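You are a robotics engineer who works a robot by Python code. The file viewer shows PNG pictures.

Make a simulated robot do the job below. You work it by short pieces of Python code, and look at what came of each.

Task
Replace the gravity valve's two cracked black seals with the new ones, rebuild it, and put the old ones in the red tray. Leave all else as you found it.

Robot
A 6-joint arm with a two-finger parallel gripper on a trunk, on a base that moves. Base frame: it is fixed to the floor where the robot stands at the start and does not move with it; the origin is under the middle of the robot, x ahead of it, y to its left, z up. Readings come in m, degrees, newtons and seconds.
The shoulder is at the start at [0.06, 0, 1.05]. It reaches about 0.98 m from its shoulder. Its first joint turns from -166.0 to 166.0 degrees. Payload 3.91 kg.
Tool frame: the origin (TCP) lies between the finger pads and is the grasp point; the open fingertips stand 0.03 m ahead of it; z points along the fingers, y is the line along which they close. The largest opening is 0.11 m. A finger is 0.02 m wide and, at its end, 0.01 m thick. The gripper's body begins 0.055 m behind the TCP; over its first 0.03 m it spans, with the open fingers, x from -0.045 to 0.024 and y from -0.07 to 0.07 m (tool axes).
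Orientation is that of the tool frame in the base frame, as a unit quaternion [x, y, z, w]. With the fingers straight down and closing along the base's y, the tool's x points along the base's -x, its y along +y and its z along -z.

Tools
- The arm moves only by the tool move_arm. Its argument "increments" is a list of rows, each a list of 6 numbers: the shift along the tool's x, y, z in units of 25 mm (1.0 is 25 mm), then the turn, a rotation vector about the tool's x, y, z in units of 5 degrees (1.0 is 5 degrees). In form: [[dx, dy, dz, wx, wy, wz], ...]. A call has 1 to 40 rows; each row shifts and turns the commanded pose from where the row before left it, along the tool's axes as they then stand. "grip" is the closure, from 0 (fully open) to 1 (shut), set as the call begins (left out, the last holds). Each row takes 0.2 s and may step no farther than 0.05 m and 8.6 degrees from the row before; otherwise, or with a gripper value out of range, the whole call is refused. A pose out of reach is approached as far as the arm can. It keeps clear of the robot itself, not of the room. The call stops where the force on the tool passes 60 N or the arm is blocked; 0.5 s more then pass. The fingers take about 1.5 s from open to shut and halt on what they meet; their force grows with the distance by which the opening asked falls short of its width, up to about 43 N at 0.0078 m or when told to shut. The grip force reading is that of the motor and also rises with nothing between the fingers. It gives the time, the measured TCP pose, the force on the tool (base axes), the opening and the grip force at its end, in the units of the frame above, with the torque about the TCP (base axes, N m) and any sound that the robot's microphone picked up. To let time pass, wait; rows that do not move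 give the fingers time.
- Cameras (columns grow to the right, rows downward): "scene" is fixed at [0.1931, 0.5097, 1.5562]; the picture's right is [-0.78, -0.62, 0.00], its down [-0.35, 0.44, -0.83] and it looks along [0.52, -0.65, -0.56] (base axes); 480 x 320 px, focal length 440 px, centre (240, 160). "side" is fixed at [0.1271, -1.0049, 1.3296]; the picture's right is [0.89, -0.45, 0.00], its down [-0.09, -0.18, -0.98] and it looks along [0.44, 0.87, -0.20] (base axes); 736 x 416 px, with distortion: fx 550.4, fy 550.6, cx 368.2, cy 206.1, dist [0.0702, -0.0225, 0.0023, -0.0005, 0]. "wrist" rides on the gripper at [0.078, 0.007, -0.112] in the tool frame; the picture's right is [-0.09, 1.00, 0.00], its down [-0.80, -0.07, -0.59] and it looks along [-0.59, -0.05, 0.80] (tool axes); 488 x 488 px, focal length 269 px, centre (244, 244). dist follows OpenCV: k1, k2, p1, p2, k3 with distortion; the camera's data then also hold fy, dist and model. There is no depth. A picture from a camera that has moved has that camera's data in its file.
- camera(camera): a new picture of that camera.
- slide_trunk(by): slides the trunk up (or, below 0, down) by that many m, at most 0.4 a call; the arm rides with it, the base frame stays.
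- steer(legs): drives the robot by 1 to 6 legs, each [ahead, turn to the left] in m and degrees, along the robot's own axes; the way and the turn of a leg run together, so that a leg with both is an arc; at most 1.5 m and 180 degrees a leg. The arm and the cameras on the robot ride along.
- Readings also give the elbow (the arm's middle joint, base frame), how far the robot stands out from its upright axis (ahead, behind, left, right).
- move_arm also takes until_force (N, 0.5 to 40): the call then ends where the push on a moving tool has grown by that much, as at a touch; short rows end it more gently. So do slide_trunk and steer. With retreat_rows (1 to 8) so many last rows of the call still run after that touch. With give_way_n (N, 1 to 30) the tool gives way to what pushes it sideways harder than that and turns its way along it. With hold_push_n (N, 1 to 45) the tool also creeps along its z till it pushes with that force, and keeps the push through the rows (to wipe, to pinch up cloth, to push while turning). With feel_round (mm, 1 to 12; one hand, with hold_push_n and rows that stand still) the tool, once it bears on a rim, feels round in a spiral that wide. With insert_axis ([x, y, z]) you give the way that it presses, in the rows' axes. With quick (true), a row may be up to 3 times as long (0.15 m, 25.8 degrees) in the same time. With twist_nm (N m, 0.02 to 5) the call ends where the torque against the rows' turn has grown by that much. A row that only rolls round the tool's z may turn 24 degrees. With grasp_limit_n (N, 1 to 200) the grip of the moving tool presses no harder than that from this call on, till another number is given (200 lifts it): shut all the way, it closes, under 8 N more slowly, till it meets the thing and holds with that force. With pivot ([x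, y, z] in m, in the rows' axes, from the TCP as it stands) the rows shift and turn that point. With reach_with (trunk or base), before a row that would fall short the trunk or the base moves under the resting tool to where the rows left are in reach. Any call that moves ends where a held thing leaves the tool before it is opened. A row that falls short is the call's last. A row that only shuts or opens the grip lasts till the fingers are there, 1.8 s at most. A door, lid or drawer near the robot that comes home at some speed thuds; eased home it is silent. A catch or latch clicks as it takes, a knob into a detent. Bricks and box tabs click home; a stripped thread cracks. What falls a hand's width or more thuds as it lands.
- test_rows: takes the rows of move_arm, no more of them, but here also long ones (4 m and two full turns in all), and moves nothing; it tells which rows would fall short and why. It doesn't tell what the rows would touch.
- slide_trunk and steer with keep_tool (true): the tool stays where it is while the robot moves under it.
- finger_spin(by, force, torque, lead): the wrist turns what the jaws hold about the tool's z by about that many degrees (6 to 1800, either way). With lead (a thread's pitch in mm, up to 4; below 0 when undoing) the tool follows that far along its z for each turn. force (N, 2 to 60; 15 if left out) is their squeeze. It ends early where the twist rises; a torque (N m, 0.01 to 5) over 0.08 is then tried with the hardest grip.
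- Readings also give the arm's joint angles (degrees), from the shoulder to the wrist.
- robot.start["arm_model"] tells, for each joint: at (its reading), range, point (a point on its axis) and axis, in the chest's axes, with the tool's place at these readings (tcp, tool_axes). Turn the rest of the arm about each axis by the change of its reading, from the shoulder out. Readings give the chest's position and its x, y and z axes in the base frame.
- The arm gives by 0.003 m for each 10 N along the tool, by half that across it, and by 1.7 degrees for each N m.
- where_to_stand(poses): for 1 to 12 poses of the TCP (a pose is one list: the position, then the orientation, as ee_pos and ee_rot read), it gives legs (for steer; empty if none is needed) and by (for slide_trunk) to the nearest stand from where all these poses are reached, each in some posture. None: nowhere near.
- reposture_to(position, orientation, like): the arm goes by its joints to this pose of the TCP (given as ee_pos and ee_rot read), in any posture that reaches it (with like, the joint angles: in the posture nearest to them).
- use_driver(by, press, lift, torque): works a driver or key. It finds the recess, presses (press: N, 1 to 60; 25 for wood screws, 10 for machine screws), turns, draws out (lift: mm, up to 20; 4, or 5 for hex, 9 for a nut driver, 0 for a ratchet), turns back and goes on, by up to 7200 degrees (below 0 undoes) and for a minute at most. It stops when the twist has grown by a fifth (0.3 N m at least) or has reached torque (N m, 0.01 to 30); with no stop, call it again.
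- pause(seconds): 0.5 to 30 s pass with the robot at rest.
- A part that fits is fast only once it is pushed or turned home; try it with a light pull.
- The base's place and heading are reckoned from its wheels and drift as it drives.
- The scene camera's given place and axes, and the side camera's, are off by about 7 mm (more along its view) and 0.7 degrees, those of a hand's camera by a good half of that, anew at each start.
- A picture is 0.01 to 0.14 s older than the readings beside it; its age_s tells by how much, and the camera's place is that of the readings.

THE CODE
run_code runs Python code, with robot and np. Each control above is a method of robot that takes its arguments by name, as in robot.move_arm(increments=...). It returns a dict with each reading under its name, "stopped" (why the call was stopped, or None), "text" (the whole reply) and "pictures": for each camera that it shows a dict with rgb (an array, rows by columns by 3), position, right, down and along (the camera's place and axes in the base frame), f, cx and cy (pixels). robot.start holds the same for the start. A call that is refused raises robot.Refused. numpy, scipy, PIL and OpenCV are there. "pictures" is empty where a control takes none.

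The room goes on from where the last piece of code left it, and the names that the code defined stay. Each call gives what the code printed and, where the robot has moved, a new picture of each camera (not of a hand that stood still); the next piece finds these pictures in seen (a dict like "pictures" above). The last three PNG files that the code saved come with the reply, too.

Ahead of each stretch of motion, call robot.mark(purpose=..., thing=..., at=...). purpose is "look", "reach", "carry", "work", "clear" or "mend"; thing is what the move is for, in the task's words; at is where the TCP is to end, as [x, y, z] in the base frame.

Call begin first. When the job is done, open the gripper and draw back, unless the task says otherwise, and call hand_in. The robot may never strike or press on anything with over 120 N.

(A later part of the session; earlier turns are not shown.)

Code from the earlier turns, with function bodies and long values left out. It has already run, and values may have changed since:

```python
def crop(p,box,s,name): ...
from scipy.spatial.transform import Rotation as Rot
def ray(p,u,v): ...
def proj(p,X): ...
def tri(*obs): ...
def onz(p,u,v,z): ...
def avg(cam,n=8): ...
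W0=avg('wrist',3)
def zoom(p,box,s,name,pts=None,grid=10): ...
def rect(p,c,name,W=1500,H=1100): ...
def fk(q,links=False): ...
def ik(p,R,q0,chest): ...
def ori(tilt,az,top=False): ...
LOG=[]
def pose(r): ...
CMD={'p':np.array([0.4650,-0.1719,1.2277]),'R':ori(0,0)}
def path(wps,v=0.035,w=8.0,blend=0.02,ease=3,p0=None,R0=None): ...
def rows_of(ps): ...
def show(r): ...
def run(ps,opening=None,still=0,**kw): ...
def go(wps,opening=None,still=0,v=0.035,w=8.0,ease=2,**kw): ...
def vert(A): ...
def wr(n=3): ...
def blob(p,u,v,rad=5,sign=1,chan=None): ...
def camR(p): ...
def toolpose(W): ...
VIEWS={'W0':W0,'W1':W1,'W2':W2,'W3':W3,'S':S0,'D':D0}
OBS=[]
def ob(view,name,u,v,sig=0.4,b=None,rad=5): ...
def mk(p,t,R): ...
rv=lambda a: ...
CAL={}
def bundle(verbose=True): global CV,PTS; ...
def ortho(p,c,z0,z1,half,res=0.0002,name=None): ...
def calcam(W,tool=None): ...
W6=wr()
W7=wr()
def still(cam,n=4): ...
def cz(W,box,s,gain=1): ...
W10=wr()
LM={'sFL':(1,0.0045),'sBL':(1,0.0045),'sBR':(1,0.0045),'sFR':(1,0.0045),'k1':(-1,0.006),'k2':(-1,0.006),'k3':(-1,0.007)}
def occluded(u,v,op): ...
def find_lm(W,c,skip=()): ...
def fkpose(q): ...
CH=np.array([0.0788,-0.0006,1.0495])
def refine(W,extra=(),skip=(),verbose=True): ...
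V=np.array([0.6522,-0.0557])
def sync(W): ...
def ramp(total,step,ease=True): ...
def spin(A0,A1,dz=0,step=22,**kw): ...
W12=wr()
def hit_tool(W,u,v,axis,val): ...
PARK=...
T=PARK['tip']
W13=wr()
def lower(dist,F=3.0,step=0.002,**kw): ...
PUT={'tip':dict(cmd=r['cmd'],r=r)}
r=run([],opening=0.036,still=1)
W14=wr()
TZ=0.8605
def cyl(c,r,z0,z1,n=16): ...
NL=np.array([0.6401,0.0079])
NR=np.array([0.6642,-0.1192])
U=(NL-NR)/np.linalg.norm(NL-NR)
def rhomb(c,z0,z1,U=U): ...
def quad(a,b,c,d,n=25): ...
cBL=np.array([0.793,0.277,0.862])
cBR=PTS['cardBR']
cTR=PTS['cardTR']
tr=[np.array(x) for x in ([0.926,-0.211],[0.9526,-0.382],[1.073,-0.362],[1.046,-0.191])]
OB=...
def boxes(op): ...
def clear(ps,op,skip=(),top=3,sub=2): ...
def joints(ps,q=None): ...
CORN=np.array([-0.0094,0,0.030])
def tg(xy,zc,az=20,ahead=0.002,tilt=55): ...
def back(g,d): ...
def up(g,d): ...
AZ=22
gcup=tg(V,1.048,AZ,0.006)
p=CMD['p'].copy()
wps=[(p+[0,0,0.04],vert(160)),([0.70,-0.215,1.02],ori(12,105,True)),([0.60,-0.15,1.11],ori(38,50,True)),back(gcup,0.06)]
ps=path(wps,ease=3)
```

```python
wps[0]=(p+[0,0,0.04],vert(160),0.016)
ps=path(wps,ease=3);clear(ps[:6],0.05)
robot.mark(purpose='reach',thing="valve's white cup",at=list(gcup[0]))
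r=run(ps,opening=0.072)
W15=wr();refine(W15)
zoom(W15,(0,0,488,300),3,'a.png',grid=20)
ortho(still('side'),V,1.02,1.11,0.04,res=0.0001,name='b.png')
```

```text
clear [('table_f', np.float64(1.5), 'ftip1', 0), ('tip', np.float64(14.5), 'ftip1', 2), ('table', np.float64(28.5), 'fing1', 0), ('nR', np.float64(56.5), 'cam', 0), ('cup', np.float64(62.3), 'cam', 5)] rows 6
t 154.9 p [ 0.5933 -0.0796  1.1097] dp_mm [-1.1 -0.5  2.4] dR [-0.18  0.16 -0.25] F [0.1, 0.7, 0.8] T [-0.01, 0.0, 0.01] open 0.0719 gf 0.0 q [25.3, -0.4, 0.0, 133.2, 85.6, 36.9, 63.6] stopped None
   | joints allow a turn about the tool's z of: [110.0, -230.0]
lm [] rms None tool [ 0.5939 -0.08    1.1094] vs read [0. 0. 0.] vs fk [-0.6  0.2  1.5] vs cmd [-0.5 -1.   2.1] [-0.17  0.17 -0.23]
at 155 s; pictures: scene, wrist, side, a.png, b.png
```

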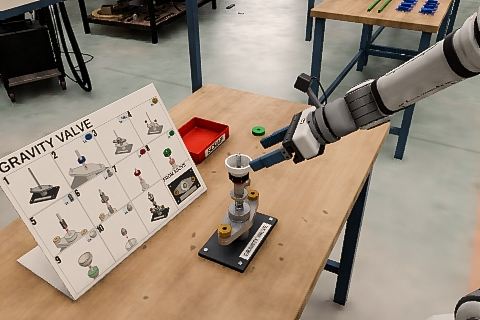

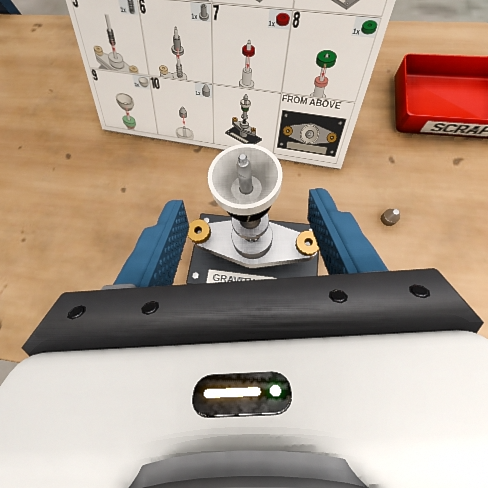

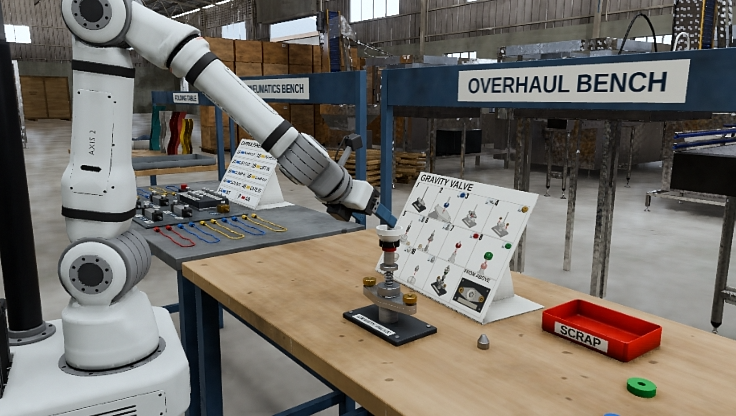

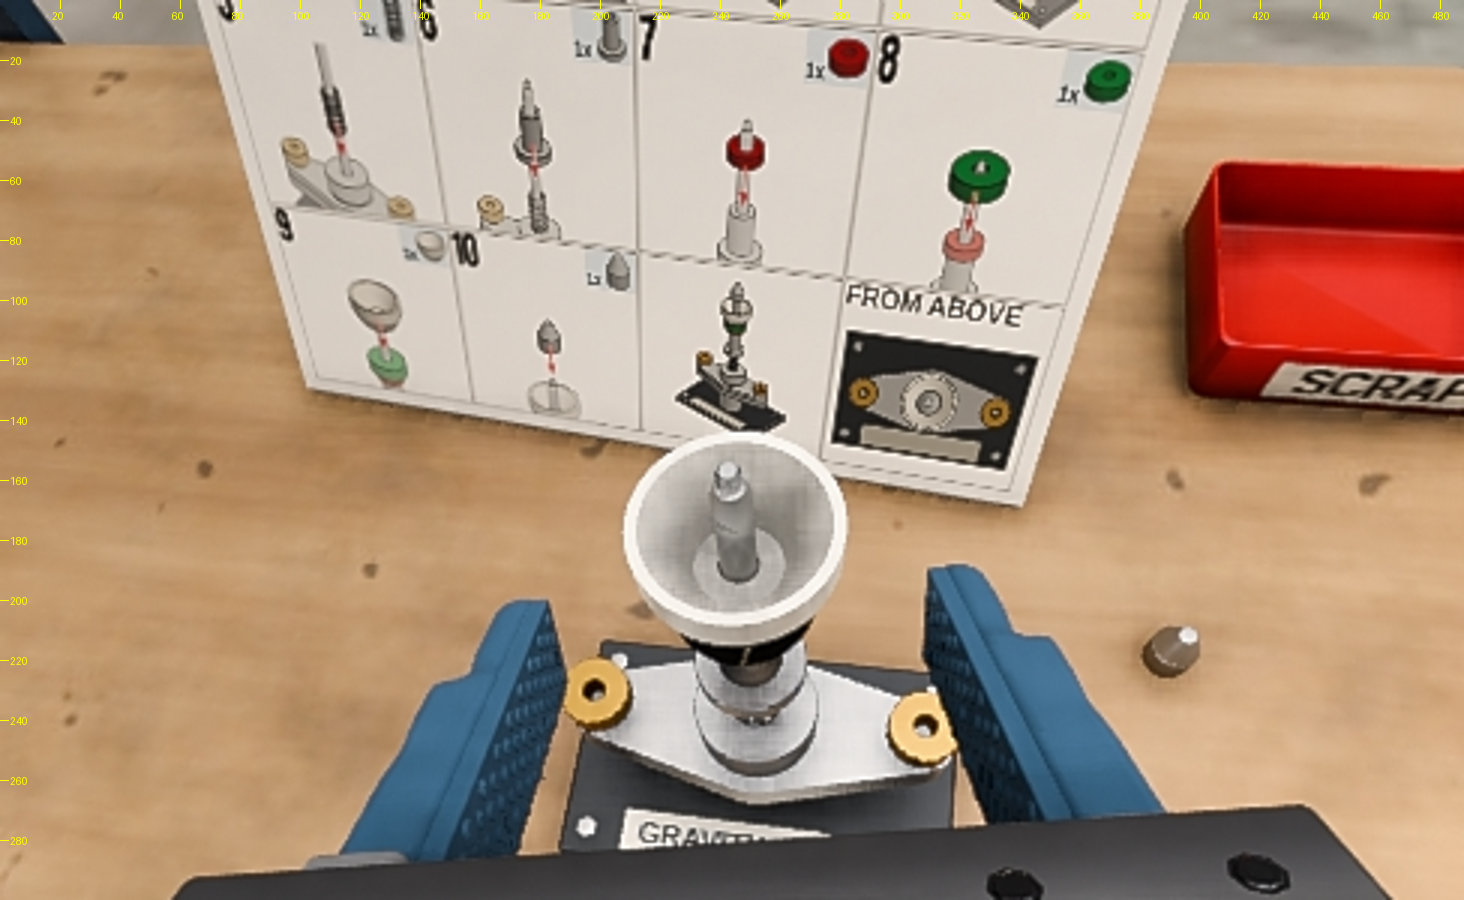

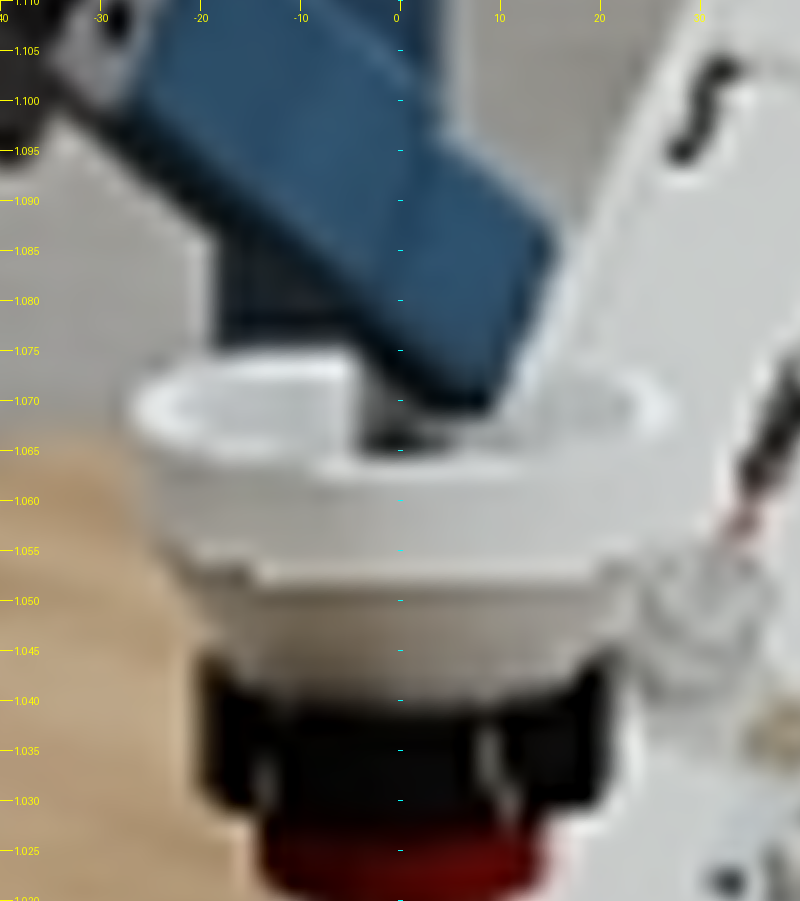

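```python
for nm,W in (('W6',W6),('W7',W7),('W10',W10),('W12',W12)):
    VIEWS[nm]=W
    for n,u,v in W['lm']: ob(nm,n,u,v,0.3)
ob('W6','nL',263.5,69.2);ob('W7','nR',226,69.8);ob('W10','nL',300.9,101.4);ob('W10','nR',195,172);ob('W10','cardBR',235,246,0.8);ob('W6','cardBR',322.5,226.3,0.8)
VIEWS['W15']=W15
ob('W15','sFL',195.6,275.4,b=1);ob('W15','nL',198.2,229.8);ob('W15','nR',308.7,241.5);ob('W15','cardBR',340.7,168.8,0.8)
c=W15['cam']
K={'k4':(123.3,189.9),'k5':(68.3,156),'k6':(391.5,159.5),'k7':(458,161),'k8':(23.5,240),'k9':(197,149.5)}
for n,uv in K.items():
    X=onz(c,*uv,TZ);print(n,X,[(v,proj(CV.get(v) or VIEWS[v]['cam'],X)[0].round(0)) for v in VIEWS if v not in('W15',)])
o,d=ray(c,242.4,156.4);t=((V-o[:2])@d[:2])/(d[:2]@d[:2]);print('rod top',o+t*d)
zoom(W15,(200,135,290,230),10,'a.png')
```

```text
k4 [0.6945 0.1864 0.8605] [('W0', array([418., 246.])), ('W1', array([429., 215.])), ('W2', array([ 445., -102.])), ('W3', array([ 134., -149.])), ('S', array([145., 298.])), ('D', array([357., 286.])), ('W4', array([ 114., -181.])), ('W6', array([ 414., -134.])), ('W7', array([233., 269.])), ('W10', array([448.,  75.])), ('W12', array([ 94., 184.]))]
k5 [0.7274 0.3154 0.8605] [('W0', array([473., 253.])), ('W1', array([488., 224.])), ('W2', array([ 593., -286.])), ('W3', array([  18., -460.])), ('S', array([ 78., 335.])), ('D', array([347., 270.])), ('W4', array([ -47., -601.])), ('W6', array([ 616., -411.])), ('W7', array([224., 316.])), ('W10', array([570.,  57.])), ('W12', array([ 22., 206.]))]
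k6 [ 0.8692 -0.2137  0.8605] [('W0', array([245., 309.])), ('W1', array([242., 289.])), ('W2', array([347., 232.])), ('W3', array([432., 114.])), ('S', array([214., 172.])), ('D', array([522., 335.])), ('W4', array([456., 127.])), ('W6', array([318., 265.])), ('W7', array([ 10., -28.])), ('W10', array([208., 272.])), ('W12', array([ 276., -262.]))]
k7 [ 0.8933 -0.3094  0.8605] [('W0', array([211., 317.])), ('W1', array([206., 298.])), ('W2', array([329., 268.])), ('W3', array([463., 159.])), ('S', array([229., 154.])), ('D', array([568., 353.])), ('W4', array([488., 175.])), ('W6', array([301., 302.])), ('W7', array([ -94., -197.])), ('W10', array([170., 294.])), ('W12', array([ 400., -485.]))]
k8 [0.566  0.303  0.8605] [('W0', array([500., 188.])), ('W1', array([522., 146.])), ('W2', array([ 448., -434.])), ('W3', array([ -65., -189.])), ('S', array([143., 384.])), ('D', array([293., 280.])), ('W4', array([-127., -231.])), ('W6', array([ 398., -671.])), ('W7', array([302., 308.])), ('W10', array([ 612., -160.])), ('W12', array([105., 268.]))]
k9 [0.8025 0.0968 0.8605] [('W0', array([368., 284.])), ('W1', array([375., 259.])), ('W2', array([449.,  43.])), ('W3', array([ 282., -130.])), ('S', array([143., 247.])), ('D', array([412., 291.])), ('W4', array([ 291., -157.])), ('W6', array([426.,  52.])), ('W7', array([161., 232.])), ('W10', array([378., 182.])), ('W12', array([74., 77.]))]
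rod top [ 0.6524 -0.0561  1.091 ]
at 155 s; pictures: a.png
```

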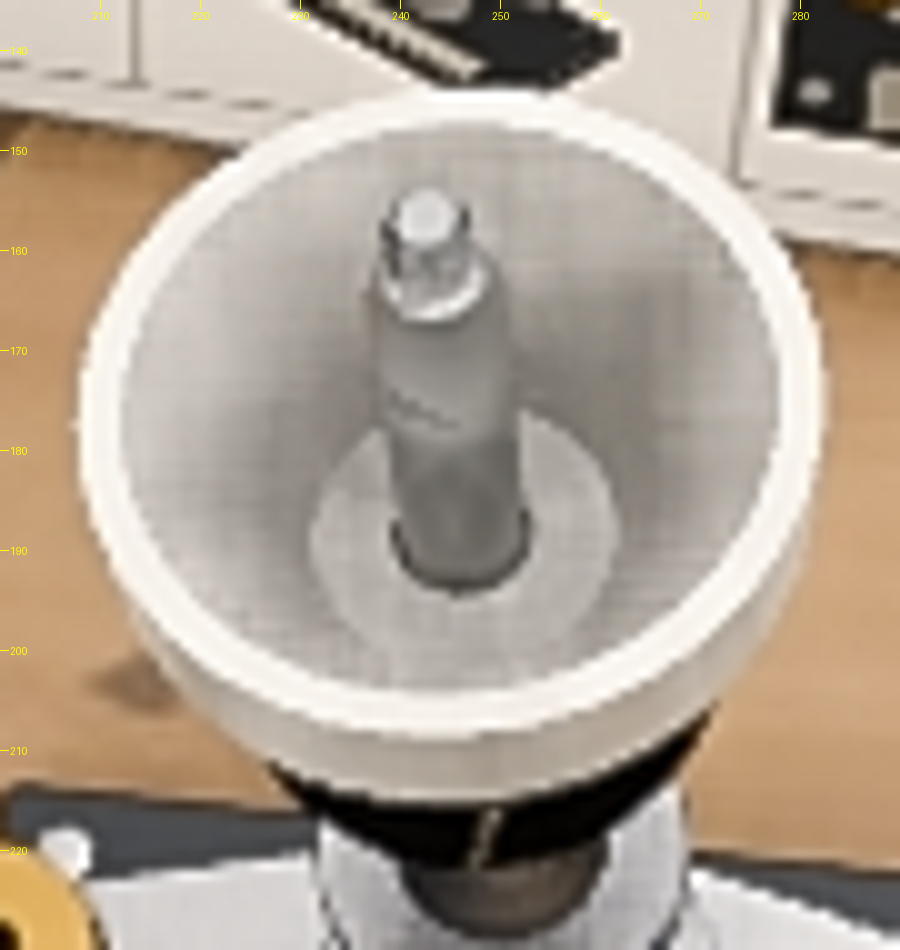

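```python
for n in ('k4','k5','k6','k7'): ob('W15',n,*K[n],b=-1,rad=5.5)
ob('W0','k5',472.3,253.2,b=-1,rad=4.5);ob('W1','k4',429,215.2,b=-1,rad=4.5);ob('W7','k4',232.8,268.4,b=-1,rad=4.5);ob('W10','k4',447.5,75.5,b=-1,rad=7);ob('W12','k4',93,184.5,b=-1,rad=6);ob('W12','k5',23.5,206,b=-1,rad=7)
ob('W3','k6',431,115,b=-1,rad=7);ob('W3','k7',461.7,158.5,b=-1,rad=8);ob('W6','k6',317,264.3,b=-1,rad=5);ob('S','k6',213.8,172,b=-1,rad=4)
OBS[:]=[o for o in OBS if np.isfinite(o[2])]
bundle()
LM.update(k4=(-1,0.006),k5=(-1,0.006),k6=(-1,0.007),k7=(-1,0.009))
o,d=ray(CV['W15'],242.4,156.4);t=((V-o[:2])@d[:2])/(d[:2]@d[:2]);print('rod top',o+t*d)
refine(W15)
```

```text
moved W12 k4 93 184.5 94.99605156602189 183.4716035404984
cost 25.077924601452693 190 he dt [-1.0182 -0.971  -1.4256] sd [0.4756 0.218  0.7502] dR [ 0.7334 -0.0328  0.1203] fing [-0.731   0.9545 -0.4536]
W0 [ 1.1  0.3 -0.2] [-0.02 -0.05 -0.03]
W1 [ 0.1 -0.  -0.1] [-0.03 -0.   -0.  ]
W2 [-0.2 -0.2  0. ] [-0.03  0.04 -0.04]
W3 [ 0.1 -0.2  0.2] [-0.02 -0.04  0.01]
S [ 3.5 -2.8  4.3] [ 0.36 -0.27  0.12]
D [-0.2  0.9  3.8] [-0.11 -0.15  0.18]
W4 [ 0.1  0.3 -0.1] [ 0.02 -0.02  0.01]
W6 [-0.2 -0.2 -0.1] [-0.01  0.05 -0.02]
W7 [0.2 0.  0.1] [-0.   -0.04  0.07]
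W10 [ 0.1  0.3 -0.1] [ 0.08  0.01 -0.01]
W12 [-0.1 -0.2  0.4] [-0.01  0.02 -0.01]
W15 [-0.   0.1 -0.3] [-0.02  0.02 -0.01]
cardBR [ 0.8285 -0.1418  0.8639] [1.1 0.8 1.7]
cardTR [ 0.976  -0.1296  1.1242] [2.3 2.1 1.8]
green [ 0.8971 -0.458   0.8736] [1.5 1.7 1.7]
k1 [ 0.543  -0.0618  0.8607] [0.4 0.3 1. ]
k2 [ 0.5689 -0.0966  0.8606] [0.3 0.3 1. ]
k3 [ 0.5449 -0.2538  0.8604] [0.5 0.6 1.2]
k4 [0.6943 0.185  0.8609] [0.7 1.3 1.8]
k5 [0.7263 0.3131 0.8614] [1.  2.3 2.2]
k6 [ 0.8683 -0.2143  0.86  ] [1.3 1.1 2. ]
k7 [ 0.8933 -0.3092  0.8597] [1.8 1.8 2.6]
nL [0.64   0.0079 0.9436] [0.3 0.3 0.9]
nR [ 0.6642 -0.1196  0.944 ] [0.3 0.3 0.9]
sBL [0.6789 0.0272 0.8751] [0.3 0.4 1.2]
sBR [ 0.7076 -0.1236  0.8746] [0.4 0.3 1.2]
sFL [0.5967 0.0116 0.875 ] [0.3 0.4 1. ]
sFR [ 0.6253 -0.1392  0.8749] [0.3 0.3 1. ]
tip [ 0.6521 -0.056   1.1108] [0.3 0.3 0.8]
trayNR [ 0.9529 -0.3824  0.8999] [2.6 2.2 2.1]
rod top [ 0.6523 -0.0559  1.0902]
lm ['k4', 'k5', 'k6', 'k7'] rms 0.05976716283329267 tool [ 0.594  -0.08    1.1089] vs read [ 0.1  0.  -0.5] vs fk [-0.5  0.2  1. ] vs cmd [-0.4 -0.9  1.6] [-0.18  0.19 -0.23]
at 155 s; pictures: none, as the robot has not moved
```

```python
V=np.array([0.6521,-0.0559]);ROD=1.0905;PTS['rod']=np.array([*V,ROD])
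gcup=tg(V,1.048,AZ,0.006)
ps=path([(gcup[0]+[0.0002,0.0005,-0.0005],gcup[1])],v=0.02,ease=2);clear(ps,0.072)
r=run(ps)
W16=wr();refine(W16)
def rel(W,X): 
    p,R=W['tool'];return X-p
print('err mm',((W16['tool'][0]-gcup[0])*1000).round(1),proj(W16['cam'],PTS['rod']))
zoom(W16,(160,100,340,280),6,'a.png',pts=proj(W16['cam'],[PTS['rod']]))
```

```text
clear [('cup', np.float64(8.8), 'ftip1', 5), ('old1', np.float64(16.1), 'ftip1', 5), ('red', np.float64(27.6), 'ftip1', 5), ('rod', np.float64(31.6), 'ftip1', 5), ('sleeve', np.float64(36.0), 'ftip1', 5)] rows 6
t 156.5 p [ 0.6401 -0.0605  1.0708] dp_mm [ 0.  -0.2 -1.6] dR [-0.21  0.26  0.02] F [0.3, -0.3, 0.6] T [-0.01, 0.0, -0.02] open 0.0719 gf 0.0 q [19.5, 8.0, 0.0, 130.2, 97.5, 33.0, 54.0] stopped None
   | joints allow a turn about the tool's z of: [120.0, -220.0]
lm ['k4', 'k5', 'k6'] rms 0.04158406711654548 tool [ 0.6406 -0.0611  1.0719] vs read [ 0.2 -0.1  0.3] vs fk [-0.2 -0.2  0.5] vs cmd [ 0.5 -0.7 -0.5] [-0.19  0.23 -0.04]
err mm [ 0.7 -0.2 -1. ] [[241.862  197.0907]]
at 156 s; pictures: scene, wrist, side, a.png
```

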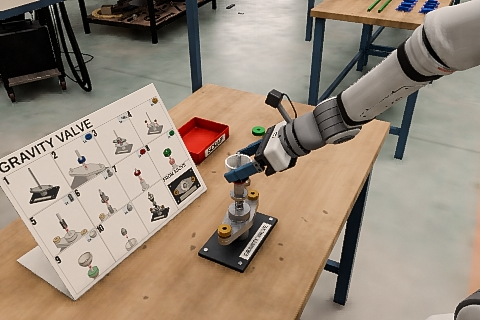

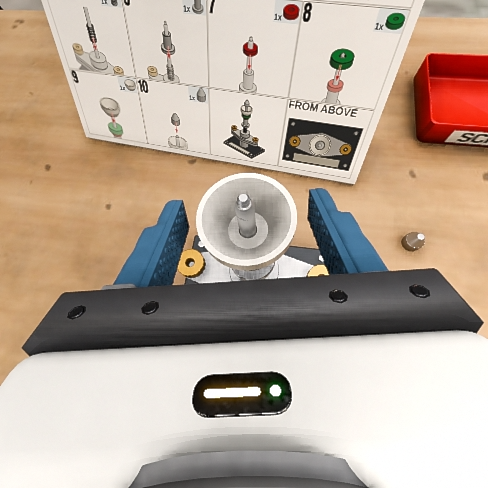

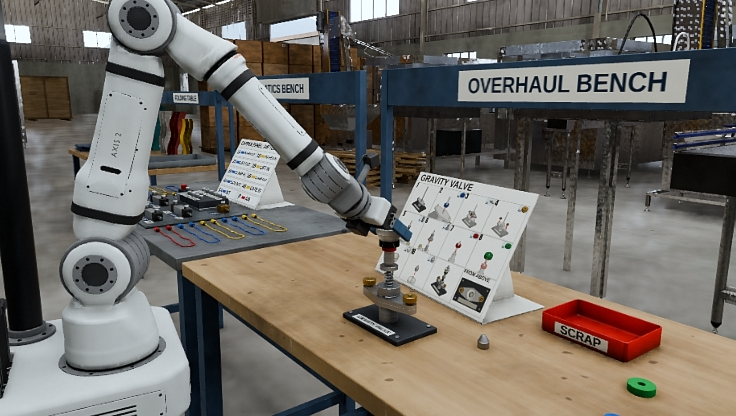

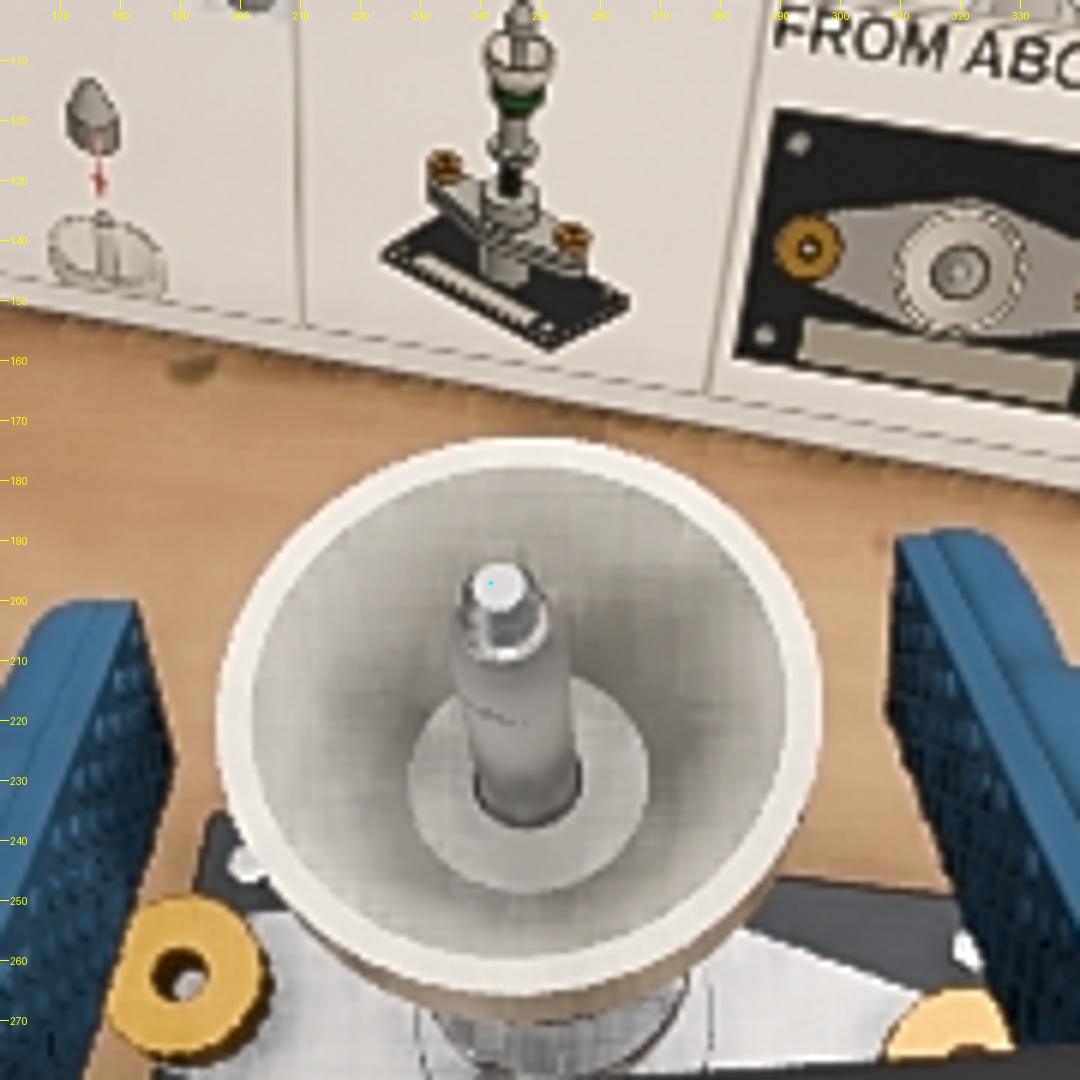

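```python
GRIP={}
def close(F=20):
    r=run([],opening=0,still=1,grasp_limit_n=F)
    return r
def meanF(r): return np.array(r.get('mean force',r['wrist_force']),float)
def lift(dz,F=10,step=0.005,dxy=(0,0)):
    p=CMD['p'].copy();R=CMD['R'].copy();n=int(np.ceil(dz/step));p[:2]+=dxy
    r=run([(p+[0,0,dz*(i+1)/n],R) for i in range(n)],until_force=F)
    if r['stopped']:
        zf=fkpose(r['joint angles'])[0][2];CMD['p']=np.array([p[0],p[1],(zf+r['ee_pos'][2])/2])
    return r
r=close(20);W17=wr();refine(W17);GRIP['cup']=dict(W=W17,cmd=r['cmd'])
F=meanF(r)
robot.mark(purpose='carry',thing="valve's white cup",at=list(CMD['p']+[0,0,0.056]))
r=lift(0.056,dxy=np.clip(F[:2]*0.00015,-0.001,0.001))
W18=wr();refine(W18);GRIP['cup']['Wup']=W18
zoom(W18,(160,100,340,280),6,'a.png',pts=proj(W18['cam'],[PTS['rod']]))
```

```text
t 158.2 p [ 0.6403 -0.0605  1.0706] dp_mm [ 0.2 -0.2 -1.8] dR [-0.21  0.26  0.02] F [-0.1, -0.6, -0.4] T [0.03, 0.01, -0.01] open 0.0522 gf 21.2 q [19.5, 8.0, 0.0, 130.2, 97.5, 33.0, 53.9] stopped None
   | mean force: [-0.04, -0.19, 0.06]
   | joints allow a turn about the tool's z of: [120.0, -220.0]
lm ['k4', 'k5', 'k6'] rms 0.05619029703024437 tool [ 0.6407 -0.0612  1.0717] vs read [-0.  -0.2  0.3] vs fk [-0.1 -0.4  0.3] vs cmd [ 0.6 -0.9 -0.7] [-0.22  0.24 -0.03]
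t 161.0 p [ 0.6374 -0.0613  1.1283] dp_mm [-2.7 -0.9 -0.1] dR [-0.21  0.26  0.02] F [0.1, 0.0, 0.3] T [-0.05, 0.02, -0.01] open 0.0522 gf 20.4 q [19.6, 2.2, 0.0, 126.4, 82.6, 33.0, 71.5] stopped None
   | joints allow a turn about the tool's z of: [100.0, -240.0]
lm ['k4', 'k5', 'k6', 'k7'] rms 0.07217113909702659 tool [ 0.6383 -0.0612  1.1281] vs read [-0.1 -0.1  0.2] vs fk [-0.4 -0.2 -0. ] vs cmd [-1.8 -0.8 -0.3] [-0.24  0.23 -0.01]
at 161 s; pictures: scene, wrist, side, a.png
```

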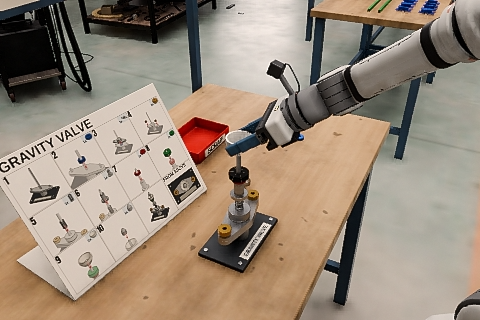

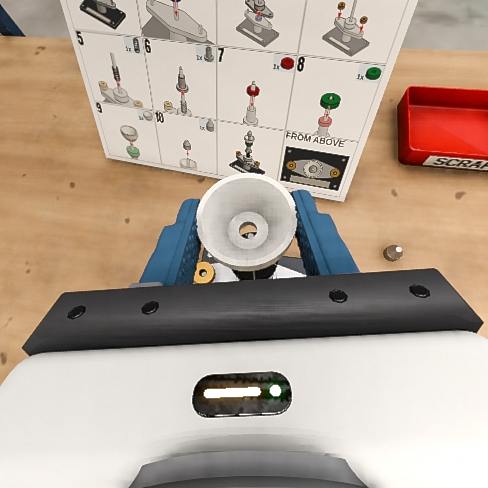

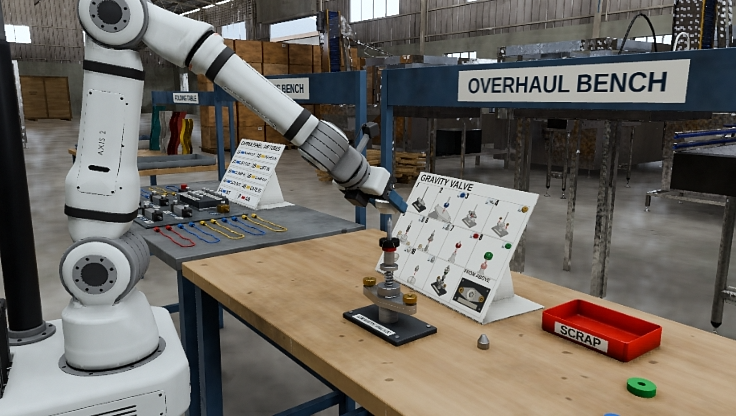

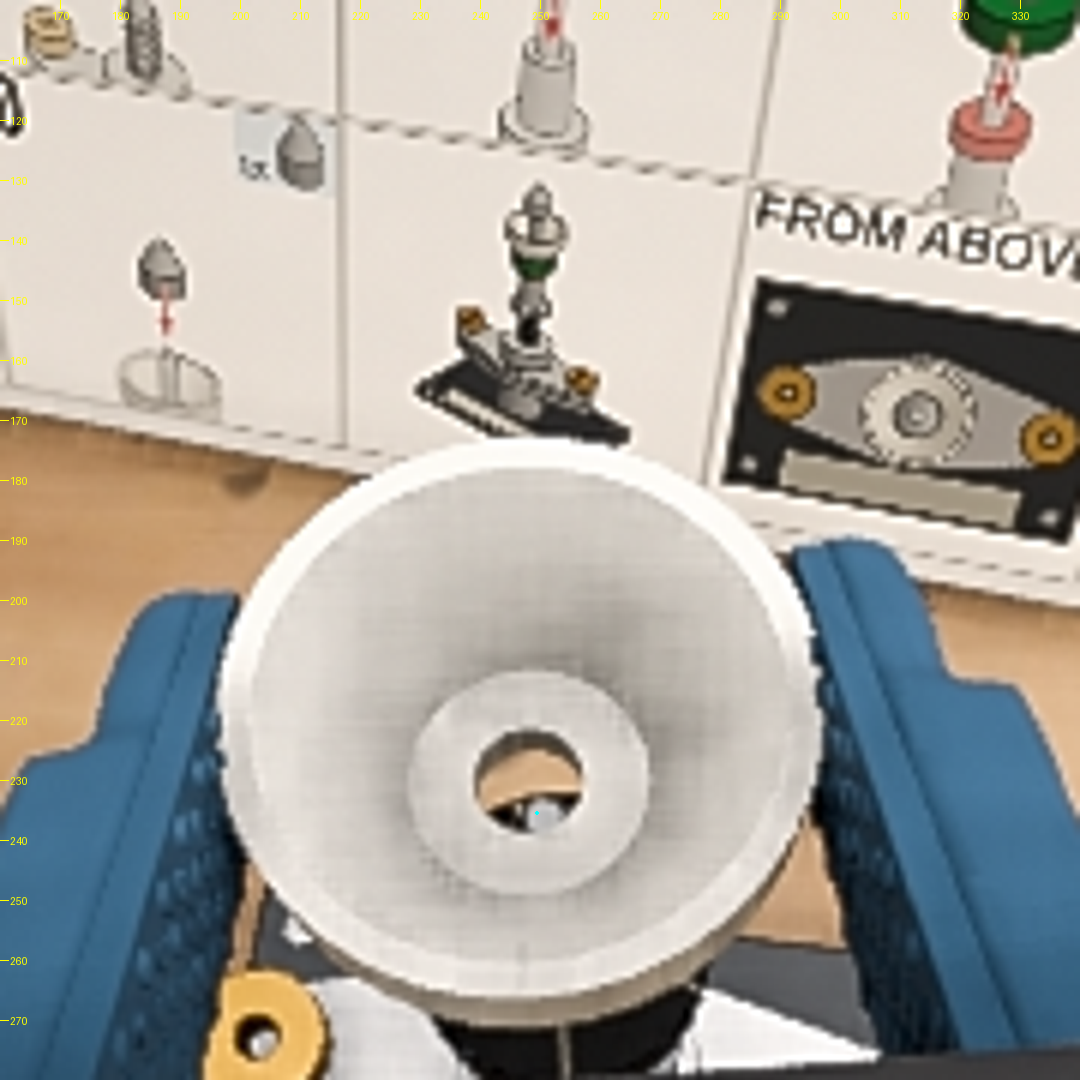

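```python
ZB={'cup':1.043,'old1':1.031,'red':1.022,'sleeve':0.983,'spring':0.947,'bonnet':0.920}
def target(name,xy,z=TZ,az=None):
    """TCP pose that puts the held part's bottom centre at xy,z"""
    p,R=GRIP[name]['W']['tool'];R=GRIP[name]['cmd'][1];off=p-np.array([*V,ZB[name]])
    if az is not None:
        a0=np.degrees(np.arctan2(R[1,2],R[0,2]));Rz=rv([0,0,np.radians(az-a0)]);off=Rz@off;R=Rz@R
    return np.array([*xy,z])+off,R
def carry_path(g,hover=0.007):
    p=CMD['p'].copy();d=g[0]-p;d[2]=0;L=np.linalg.norm(d);d/=L
    return path([(p+d*0.03+[0,0,0.006],None,0.025),(p+d*0.12+[0,0,-0.02],None),(g[0]+[0,0,0.06]-d*0.01,g[1]),(g[0]+[0,0,hover],g[1],0.022)],v=0.042,ease=3)
def release(name,op):
    r=lower(0.014);PUT[name]=dict(cmd=r['cmd'],r=r)
    Wh=wr();refine(Wh);PUT[name]['Wh']=Wh
    r=run([],opening=op,still=1)
    W=wr();refine(W);PUT[name]['W']=W
    return W
del OB['cup']
g=target('cup',PARK['cup']);ps=carry_path(g);clear(ps,0.054);joints(ps)
robot.mark(purpose='carry',thing="valve's white cup",at=list(g[0]))
r=run(ps)
W=release('cup',0.070);print(g[0])
OB['cup']=np.vstack([cyl(PARK['cup'],0.027,TZ+0.015,TZ+0.026)])
zoom(W,(100,100,400,290),4,'a.png')
```

```text
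clear [('table_f', np.float64(10.3), 'ftip1', 14), ('rod', np.float64(11.3), 'ftip-1', 2), ('tip', np.float64(25.6), 'ftip-1', 12), ('table', np.float64(25.8), 'fing1', 14), ('old1', np.float64(55.2), 'ftip-1', 3)] rows 15
q min [20.  3.  0. 88. 79. 34. 52.] max [ 37.  51.   0. 126.  86.  45.  72.] end [37. 51.  0. 88. 86. 45. 52.] maxstep 5.0 err 0.0
t 164.4 p [ 0.7734 -0.3053  0.8965] dp_mm [-0.2 -0.   0.3] dR [-0.21  0.26  0.02] F [-0.2, 1.3, -0.6] T [0.01, 0.02, 0.01] open 0.0522 gf 20.4 q [37.4, 51.2, 0.0, 88.2, 85.1, 44.8, 52.5] stopped None
   | joints allow a turn about the tool's z of: [120.0, -220.0]
t 166.3 p [ 0.7728 -0.3054  0.8862] dp_mm [-0.8 -0.1  4. ] dR [-0.13  0.17 -0.09] F [-0.1, 0.1, 1.9] T [0.0, -0.04, -0.01] open 0.0522 gf 20.7 q [37.4, 52.2, 0.0, 88.2, 86.1, 44.8, 51.1] stopped stopped in row 7: the force on the tool changed by as much as was asked; the commanded pose now lies on the row's line, as far along as the tool got
   | joints allow a turn about the tool's z of: [120.0, -220.0]
   | stopped in row 7: the force on the tool changed by as much as was asked; the commanded pose now lies on the row's line, as far along as the tool got
   touch z 0.8859
lm ['k6', 'k7'] rms 0.05151808670352072 tool [ 0.7729 -0.3053  0.8869] vs read [0.1 0.2 0.5] vs fk [-1.1 -0.7  1.2] vs cmd [-0.7 -0.   0.9] [-0.14  0.12 -0.09]
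t 167.1 p [ 0.773  -0.3054  0.8857] dp_mm [-0.6 -0.1 -0.2] dR [-0.21  0.26  0.02] F [0.4, 0.2, -0.2] T [-0.01, 0.0, -0.01] open 0.07 gf 0.0 q [37.4, 52.2, 0.0, 88.2, 86.1, 44.8, 51.1] stopped None
   | mean force: [0.05, -0.34, 0.66]
   | joints allow a turn about the tool's z of: [120.0, -220.0]
lm ['k6', 'k7'] rms 0.11032271492592373 tool [ 0.7731 -0.3054  0.8864] vs read [0.1 0.2 0.5] vs fk [-0.9 -0.7  0.7] vs cmd [-0.5 -0.1  0.5] [-0.15  0.18 -0.05]
[ 0.7736 -0.3053  0.8892]
at 167 s; pictures: scene, wrist, side, a.png
```

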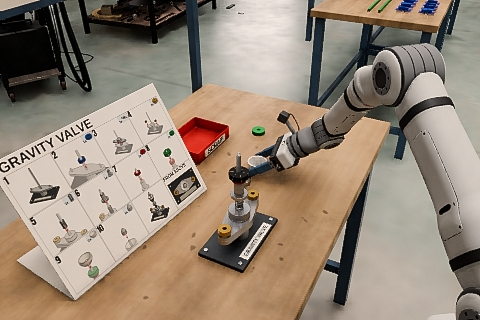

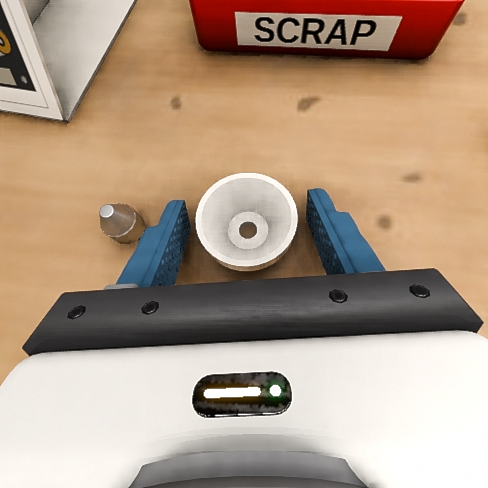

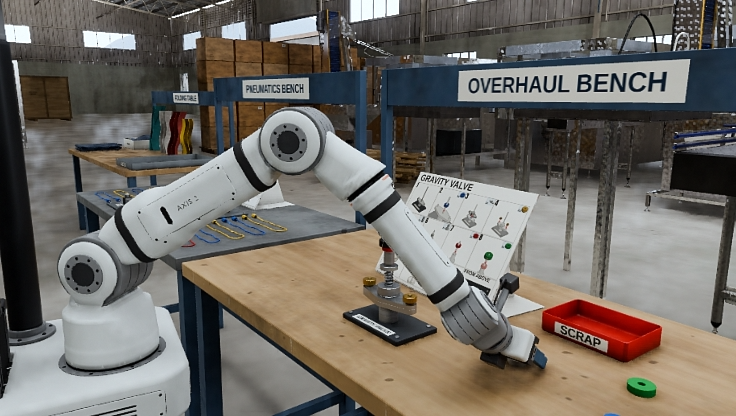

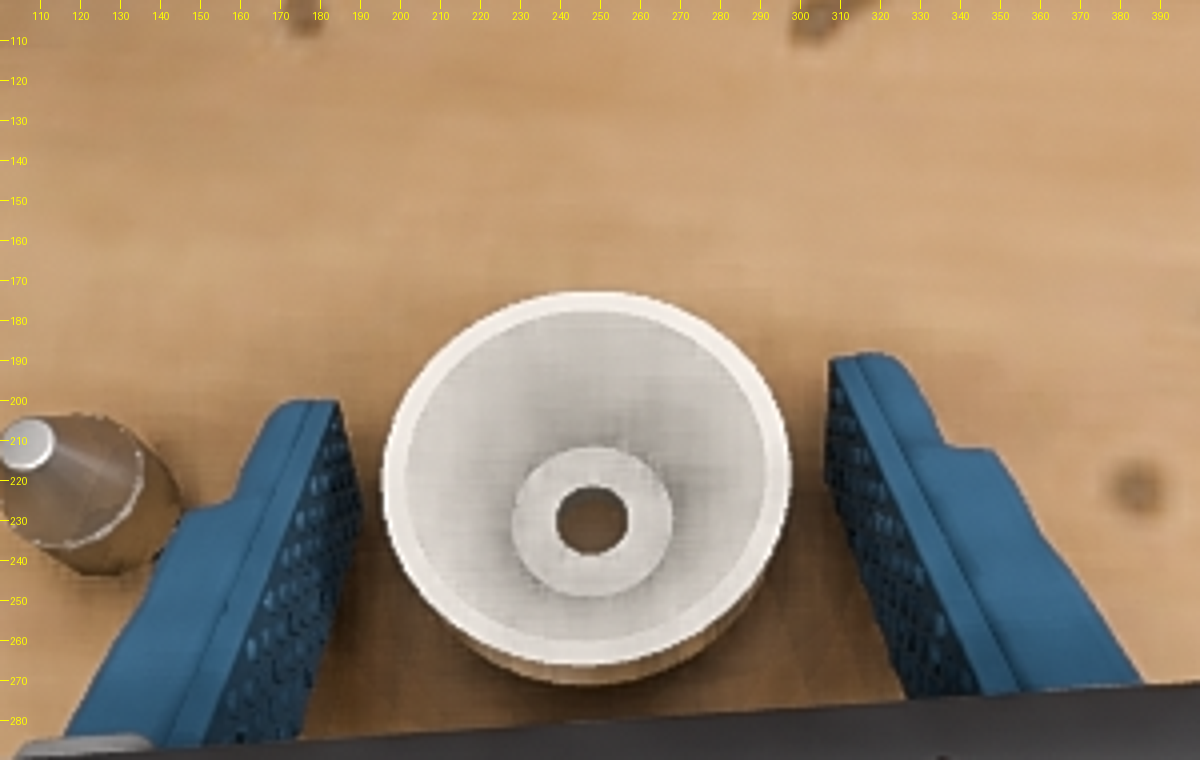

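```python
def axis_z(c,u,v,xy=None):
    xy=V if xy is None else xy
    o,d=ray(c,u,v);t=((xy-o[:2])@d[:2])/(d[:2]@d[:2]);return o+t*d
def reach_path(g,via=(),d0=0.045,d1=0.05):
    cur=(CMD['p'].copy(),CMD['R'].copy())
    b=back(cur,d0);wps=[(b[0]+[0,0,0.012],b[1],0.02)]+list(via)+[back(g,d1),(g[0],g[1],0.02)]
    return path(wps,v=0.042,ease=3)
g=tg(V,1.0345,AZ,0.001,45)
ps=reach_path(g,via=[([0.66,-0.24,1.01],ori(50,AZ,True)),([0.605,-0.125,1.085],g[1])]);clear(ps,0.06,top=4);joints(ps)
robot.mark(purpose='reach',thing="big cracked black seal",at=list(g[0]))
r=run(ps,opening=0.06)
def check(g):
    W=wr();refine(W);e=W['tool'][0]-g[0];a=np.arctan2(g[1][1,2],g[1][0,2]);f=np.array([np.cos(a),np.sin(a),0]);l=np.array([-np.sin(a),np.cos(a),0])
    print('err fwd,left,up mm',np.round([e@f*1000,e@l*1000,e[2]*1000],1));return W,e
W,e=check(g)
zoom(W,(160,100,340,280),6,'a.png',pts=proj(W['cam'],[PTS['rod'],[*V,1.0445]]))
ortho(still('scene'),V,0.99,1.11,0.04,res=0.00012,name='b.png')
```

```text
clear [('table_f', np.float64(1.3), 'ftip1', 0), ('cup', np.float64(2.4), 'ftip-1', 0), ('old1', np.float64(8.9), 'ftip-1', 16), ('red', np.float64(16.2), 'ftip-1', 16), ('table', np.float64(16.8), 'fing1', 0), ('rod', np.float64(21.9), 'ftip-1', 12)] rows 17
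q min [17.  3.  0. 89. 68. 28. 51.] max [ 40.  52.   0. 127.  86.  46.  81.] end [ 17.   8.   0. 126.  75.  28.  77.] maxstep 6.0 err 0.0
t 170.9 p [ 0.64   -0.0623  1.0634] dp_mm [ 0.5 -1.3  1. ] dR [-0.09 -0.05 -0.08] F [-0.4, -0.2, -0.4] T [0.01, 0.0, -0.04] open 0.0596 gf 0.1 q [17.5, 8.2, 0.0, 126.4, 75.1, 27.8, 76.4] stopped None
   | joints allow a turn about the tool's z of: [90.0, -250.0]
lm ['k4', 'k5', 'k6'] rms 0.07127958075860505 tool [ 0.6403 -0.0625  1.0628] vs read [-0.4  0.4 -0.1] vs fk [ 0.4 -0.9  0.4] vs cmd [ 0.8 -1.5  0.5] [-0.03 -0.04  0.08]
err fwd,left,up mm [ 0.1 -1.6  0.5]
at 171 s; pictures: scene, wrist, side, a.png, b.png
```

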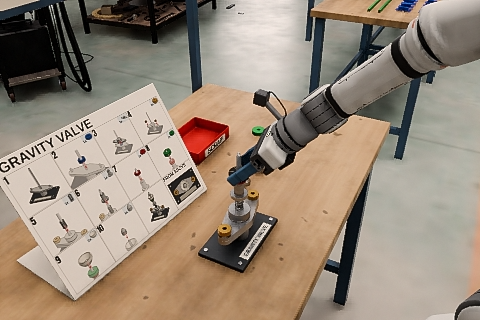

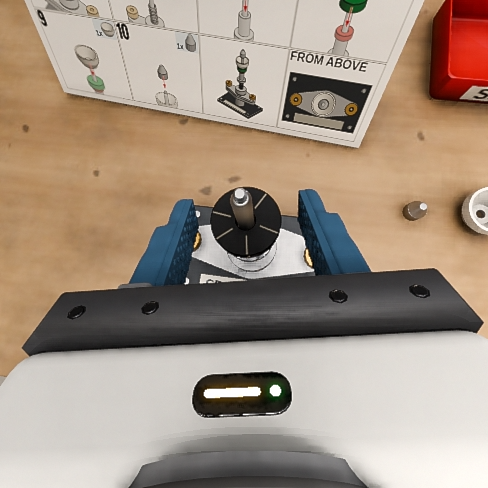

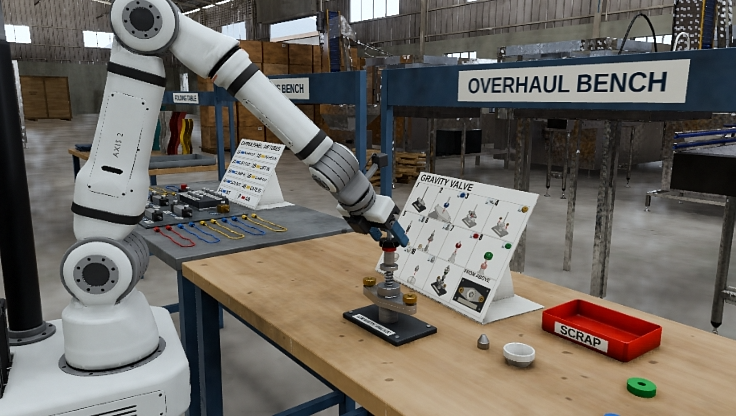

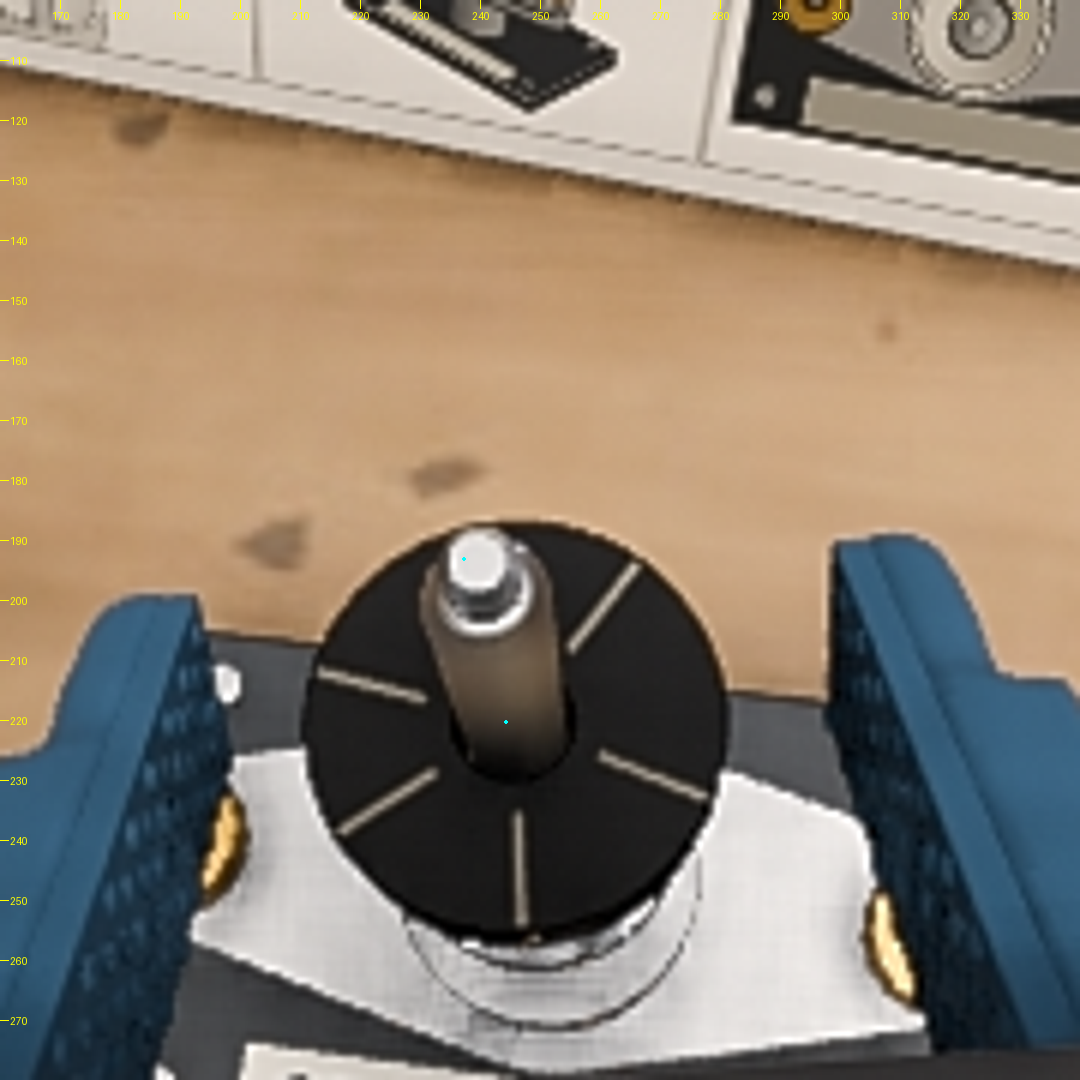

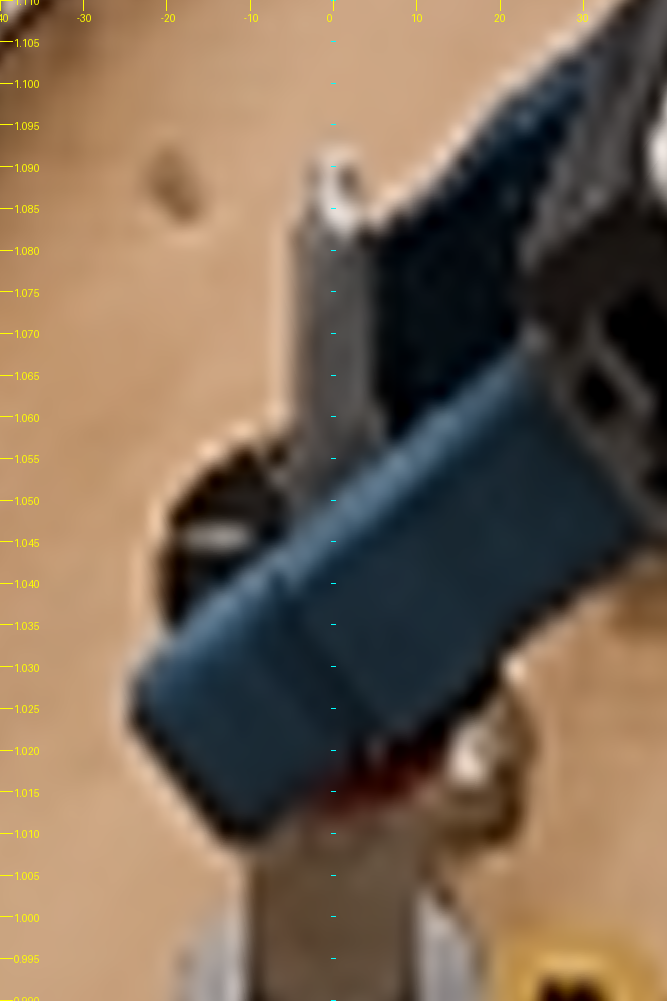

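```python
def lat(g): 
    a=np.arctan2(g[1][1,2],g[1][0,2]);return np.array([np.cos(a),np.sin(a),0]),np.array([-np.sin(a),np.cos(a),0])
refine(W,extra=[('rod',239.5,193.2)]);e=W['tool'][0]-g[0];f,l=lat(g);print(e@f,e@l,e[2],axis_z(W['cam'],246,220.5))
def grab(name,corr,F=20):
    r=run([(CMD['p']+corr,CMD['R'])],opening=0,still=5,grasp_limit_n=F) if np.linalg.norm(corr)>0.0004 else close(F)
    W=wr();refine(W);GRIP[name]=dict(W=W,cmd=r['cmd'],r=r);return r
r=grab('old1',-(e@l)*l)
F=meanF(r)
robot.mark(purpose='carry',thing="big cracked black seal",at=list(CMD['p']+[0,0,0.068]))
r=lift(0.068,dxy=np.clip(F[:2]*0.00015,-0.001,0.001))
W=wr();refine(W);GRIP['old1']['Wup']=W
zoom(W,(160,100,340,280),6,'a.png',pts=proj(W['cam'],[PTS['rod']]))
```

```text
lm ['k4', 'k5', 'k6', 'rod'] rms 0.07396591097531495 tool [ 0.64   -0.0617  1.0629] vs read [-0.6  1.2 -0. ] vs fk [ 0.1 -0.1  0.5] vs cmd [ 0.5 -0.7  0.6] [-0.11 -0.06  0.03]
0.00019518819125693057 -0.00084849474822373 0.0005620225433107251 [ 0.6522 -0.0561  1.0438]
t 173.4 p [ 0.6377 -0.0615  1.0613] dp_mm [-1.5 -1.3 -1.1] dR [-0.03 -0.04  0.07] F [0.2, 0.6, 0.1] T [-0.01, 0.01, 0.01] open 0.04 gf 21.5 q [17.5, 8.1, 0.0, 126.6, 75.2, 27.8, 76.3] stopped None
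   | mean force: [0.29, -0.01, 0.02]
   | joints allow a turn about the tool's z of: [90.0, -250.0]
lm ['k4', 'k5', 'k6'] rms 0.0635876170757176 tool [ 0.6384 -0.0615  1.0622] vs read [ 0.4 -0.2 -0. ] vs fk [-0.3 -0.3  0.1] vs cmd [-0.8 -1.3 -0.2] [-0.1  -0.1   0.07]
t 176.6 p [ 0.639  -0.0607  1.1307] dp_mm [-0.2 -0.5  0.3] dR [-0.03 -0.04  0.07] F [0.3, 0.4, 0.3] T [0.0, 0.02, -0.03] open 0.04 gf 20.7 q [17.4, 2.4, 0.0, 121.1, 57.4, 32.2, 96.8] stopped None
   | joints allow a turn about the tool's z of: [70.0, -270.0]
lm ['k4', 'k5', 'k6', 'k7'] rms 0.12947013254394776 tool [ 0.6396 -0.061   1.13  ] vs read [-0.3 -0.3 -0. ] vs fk [-0.1  0.  -0.2] vs cmd [ 0.3 -0.8 -0.3] [-0.13 -0.03  0.07]
at 177 s; pictures: scene, wrist, side, a.png
```

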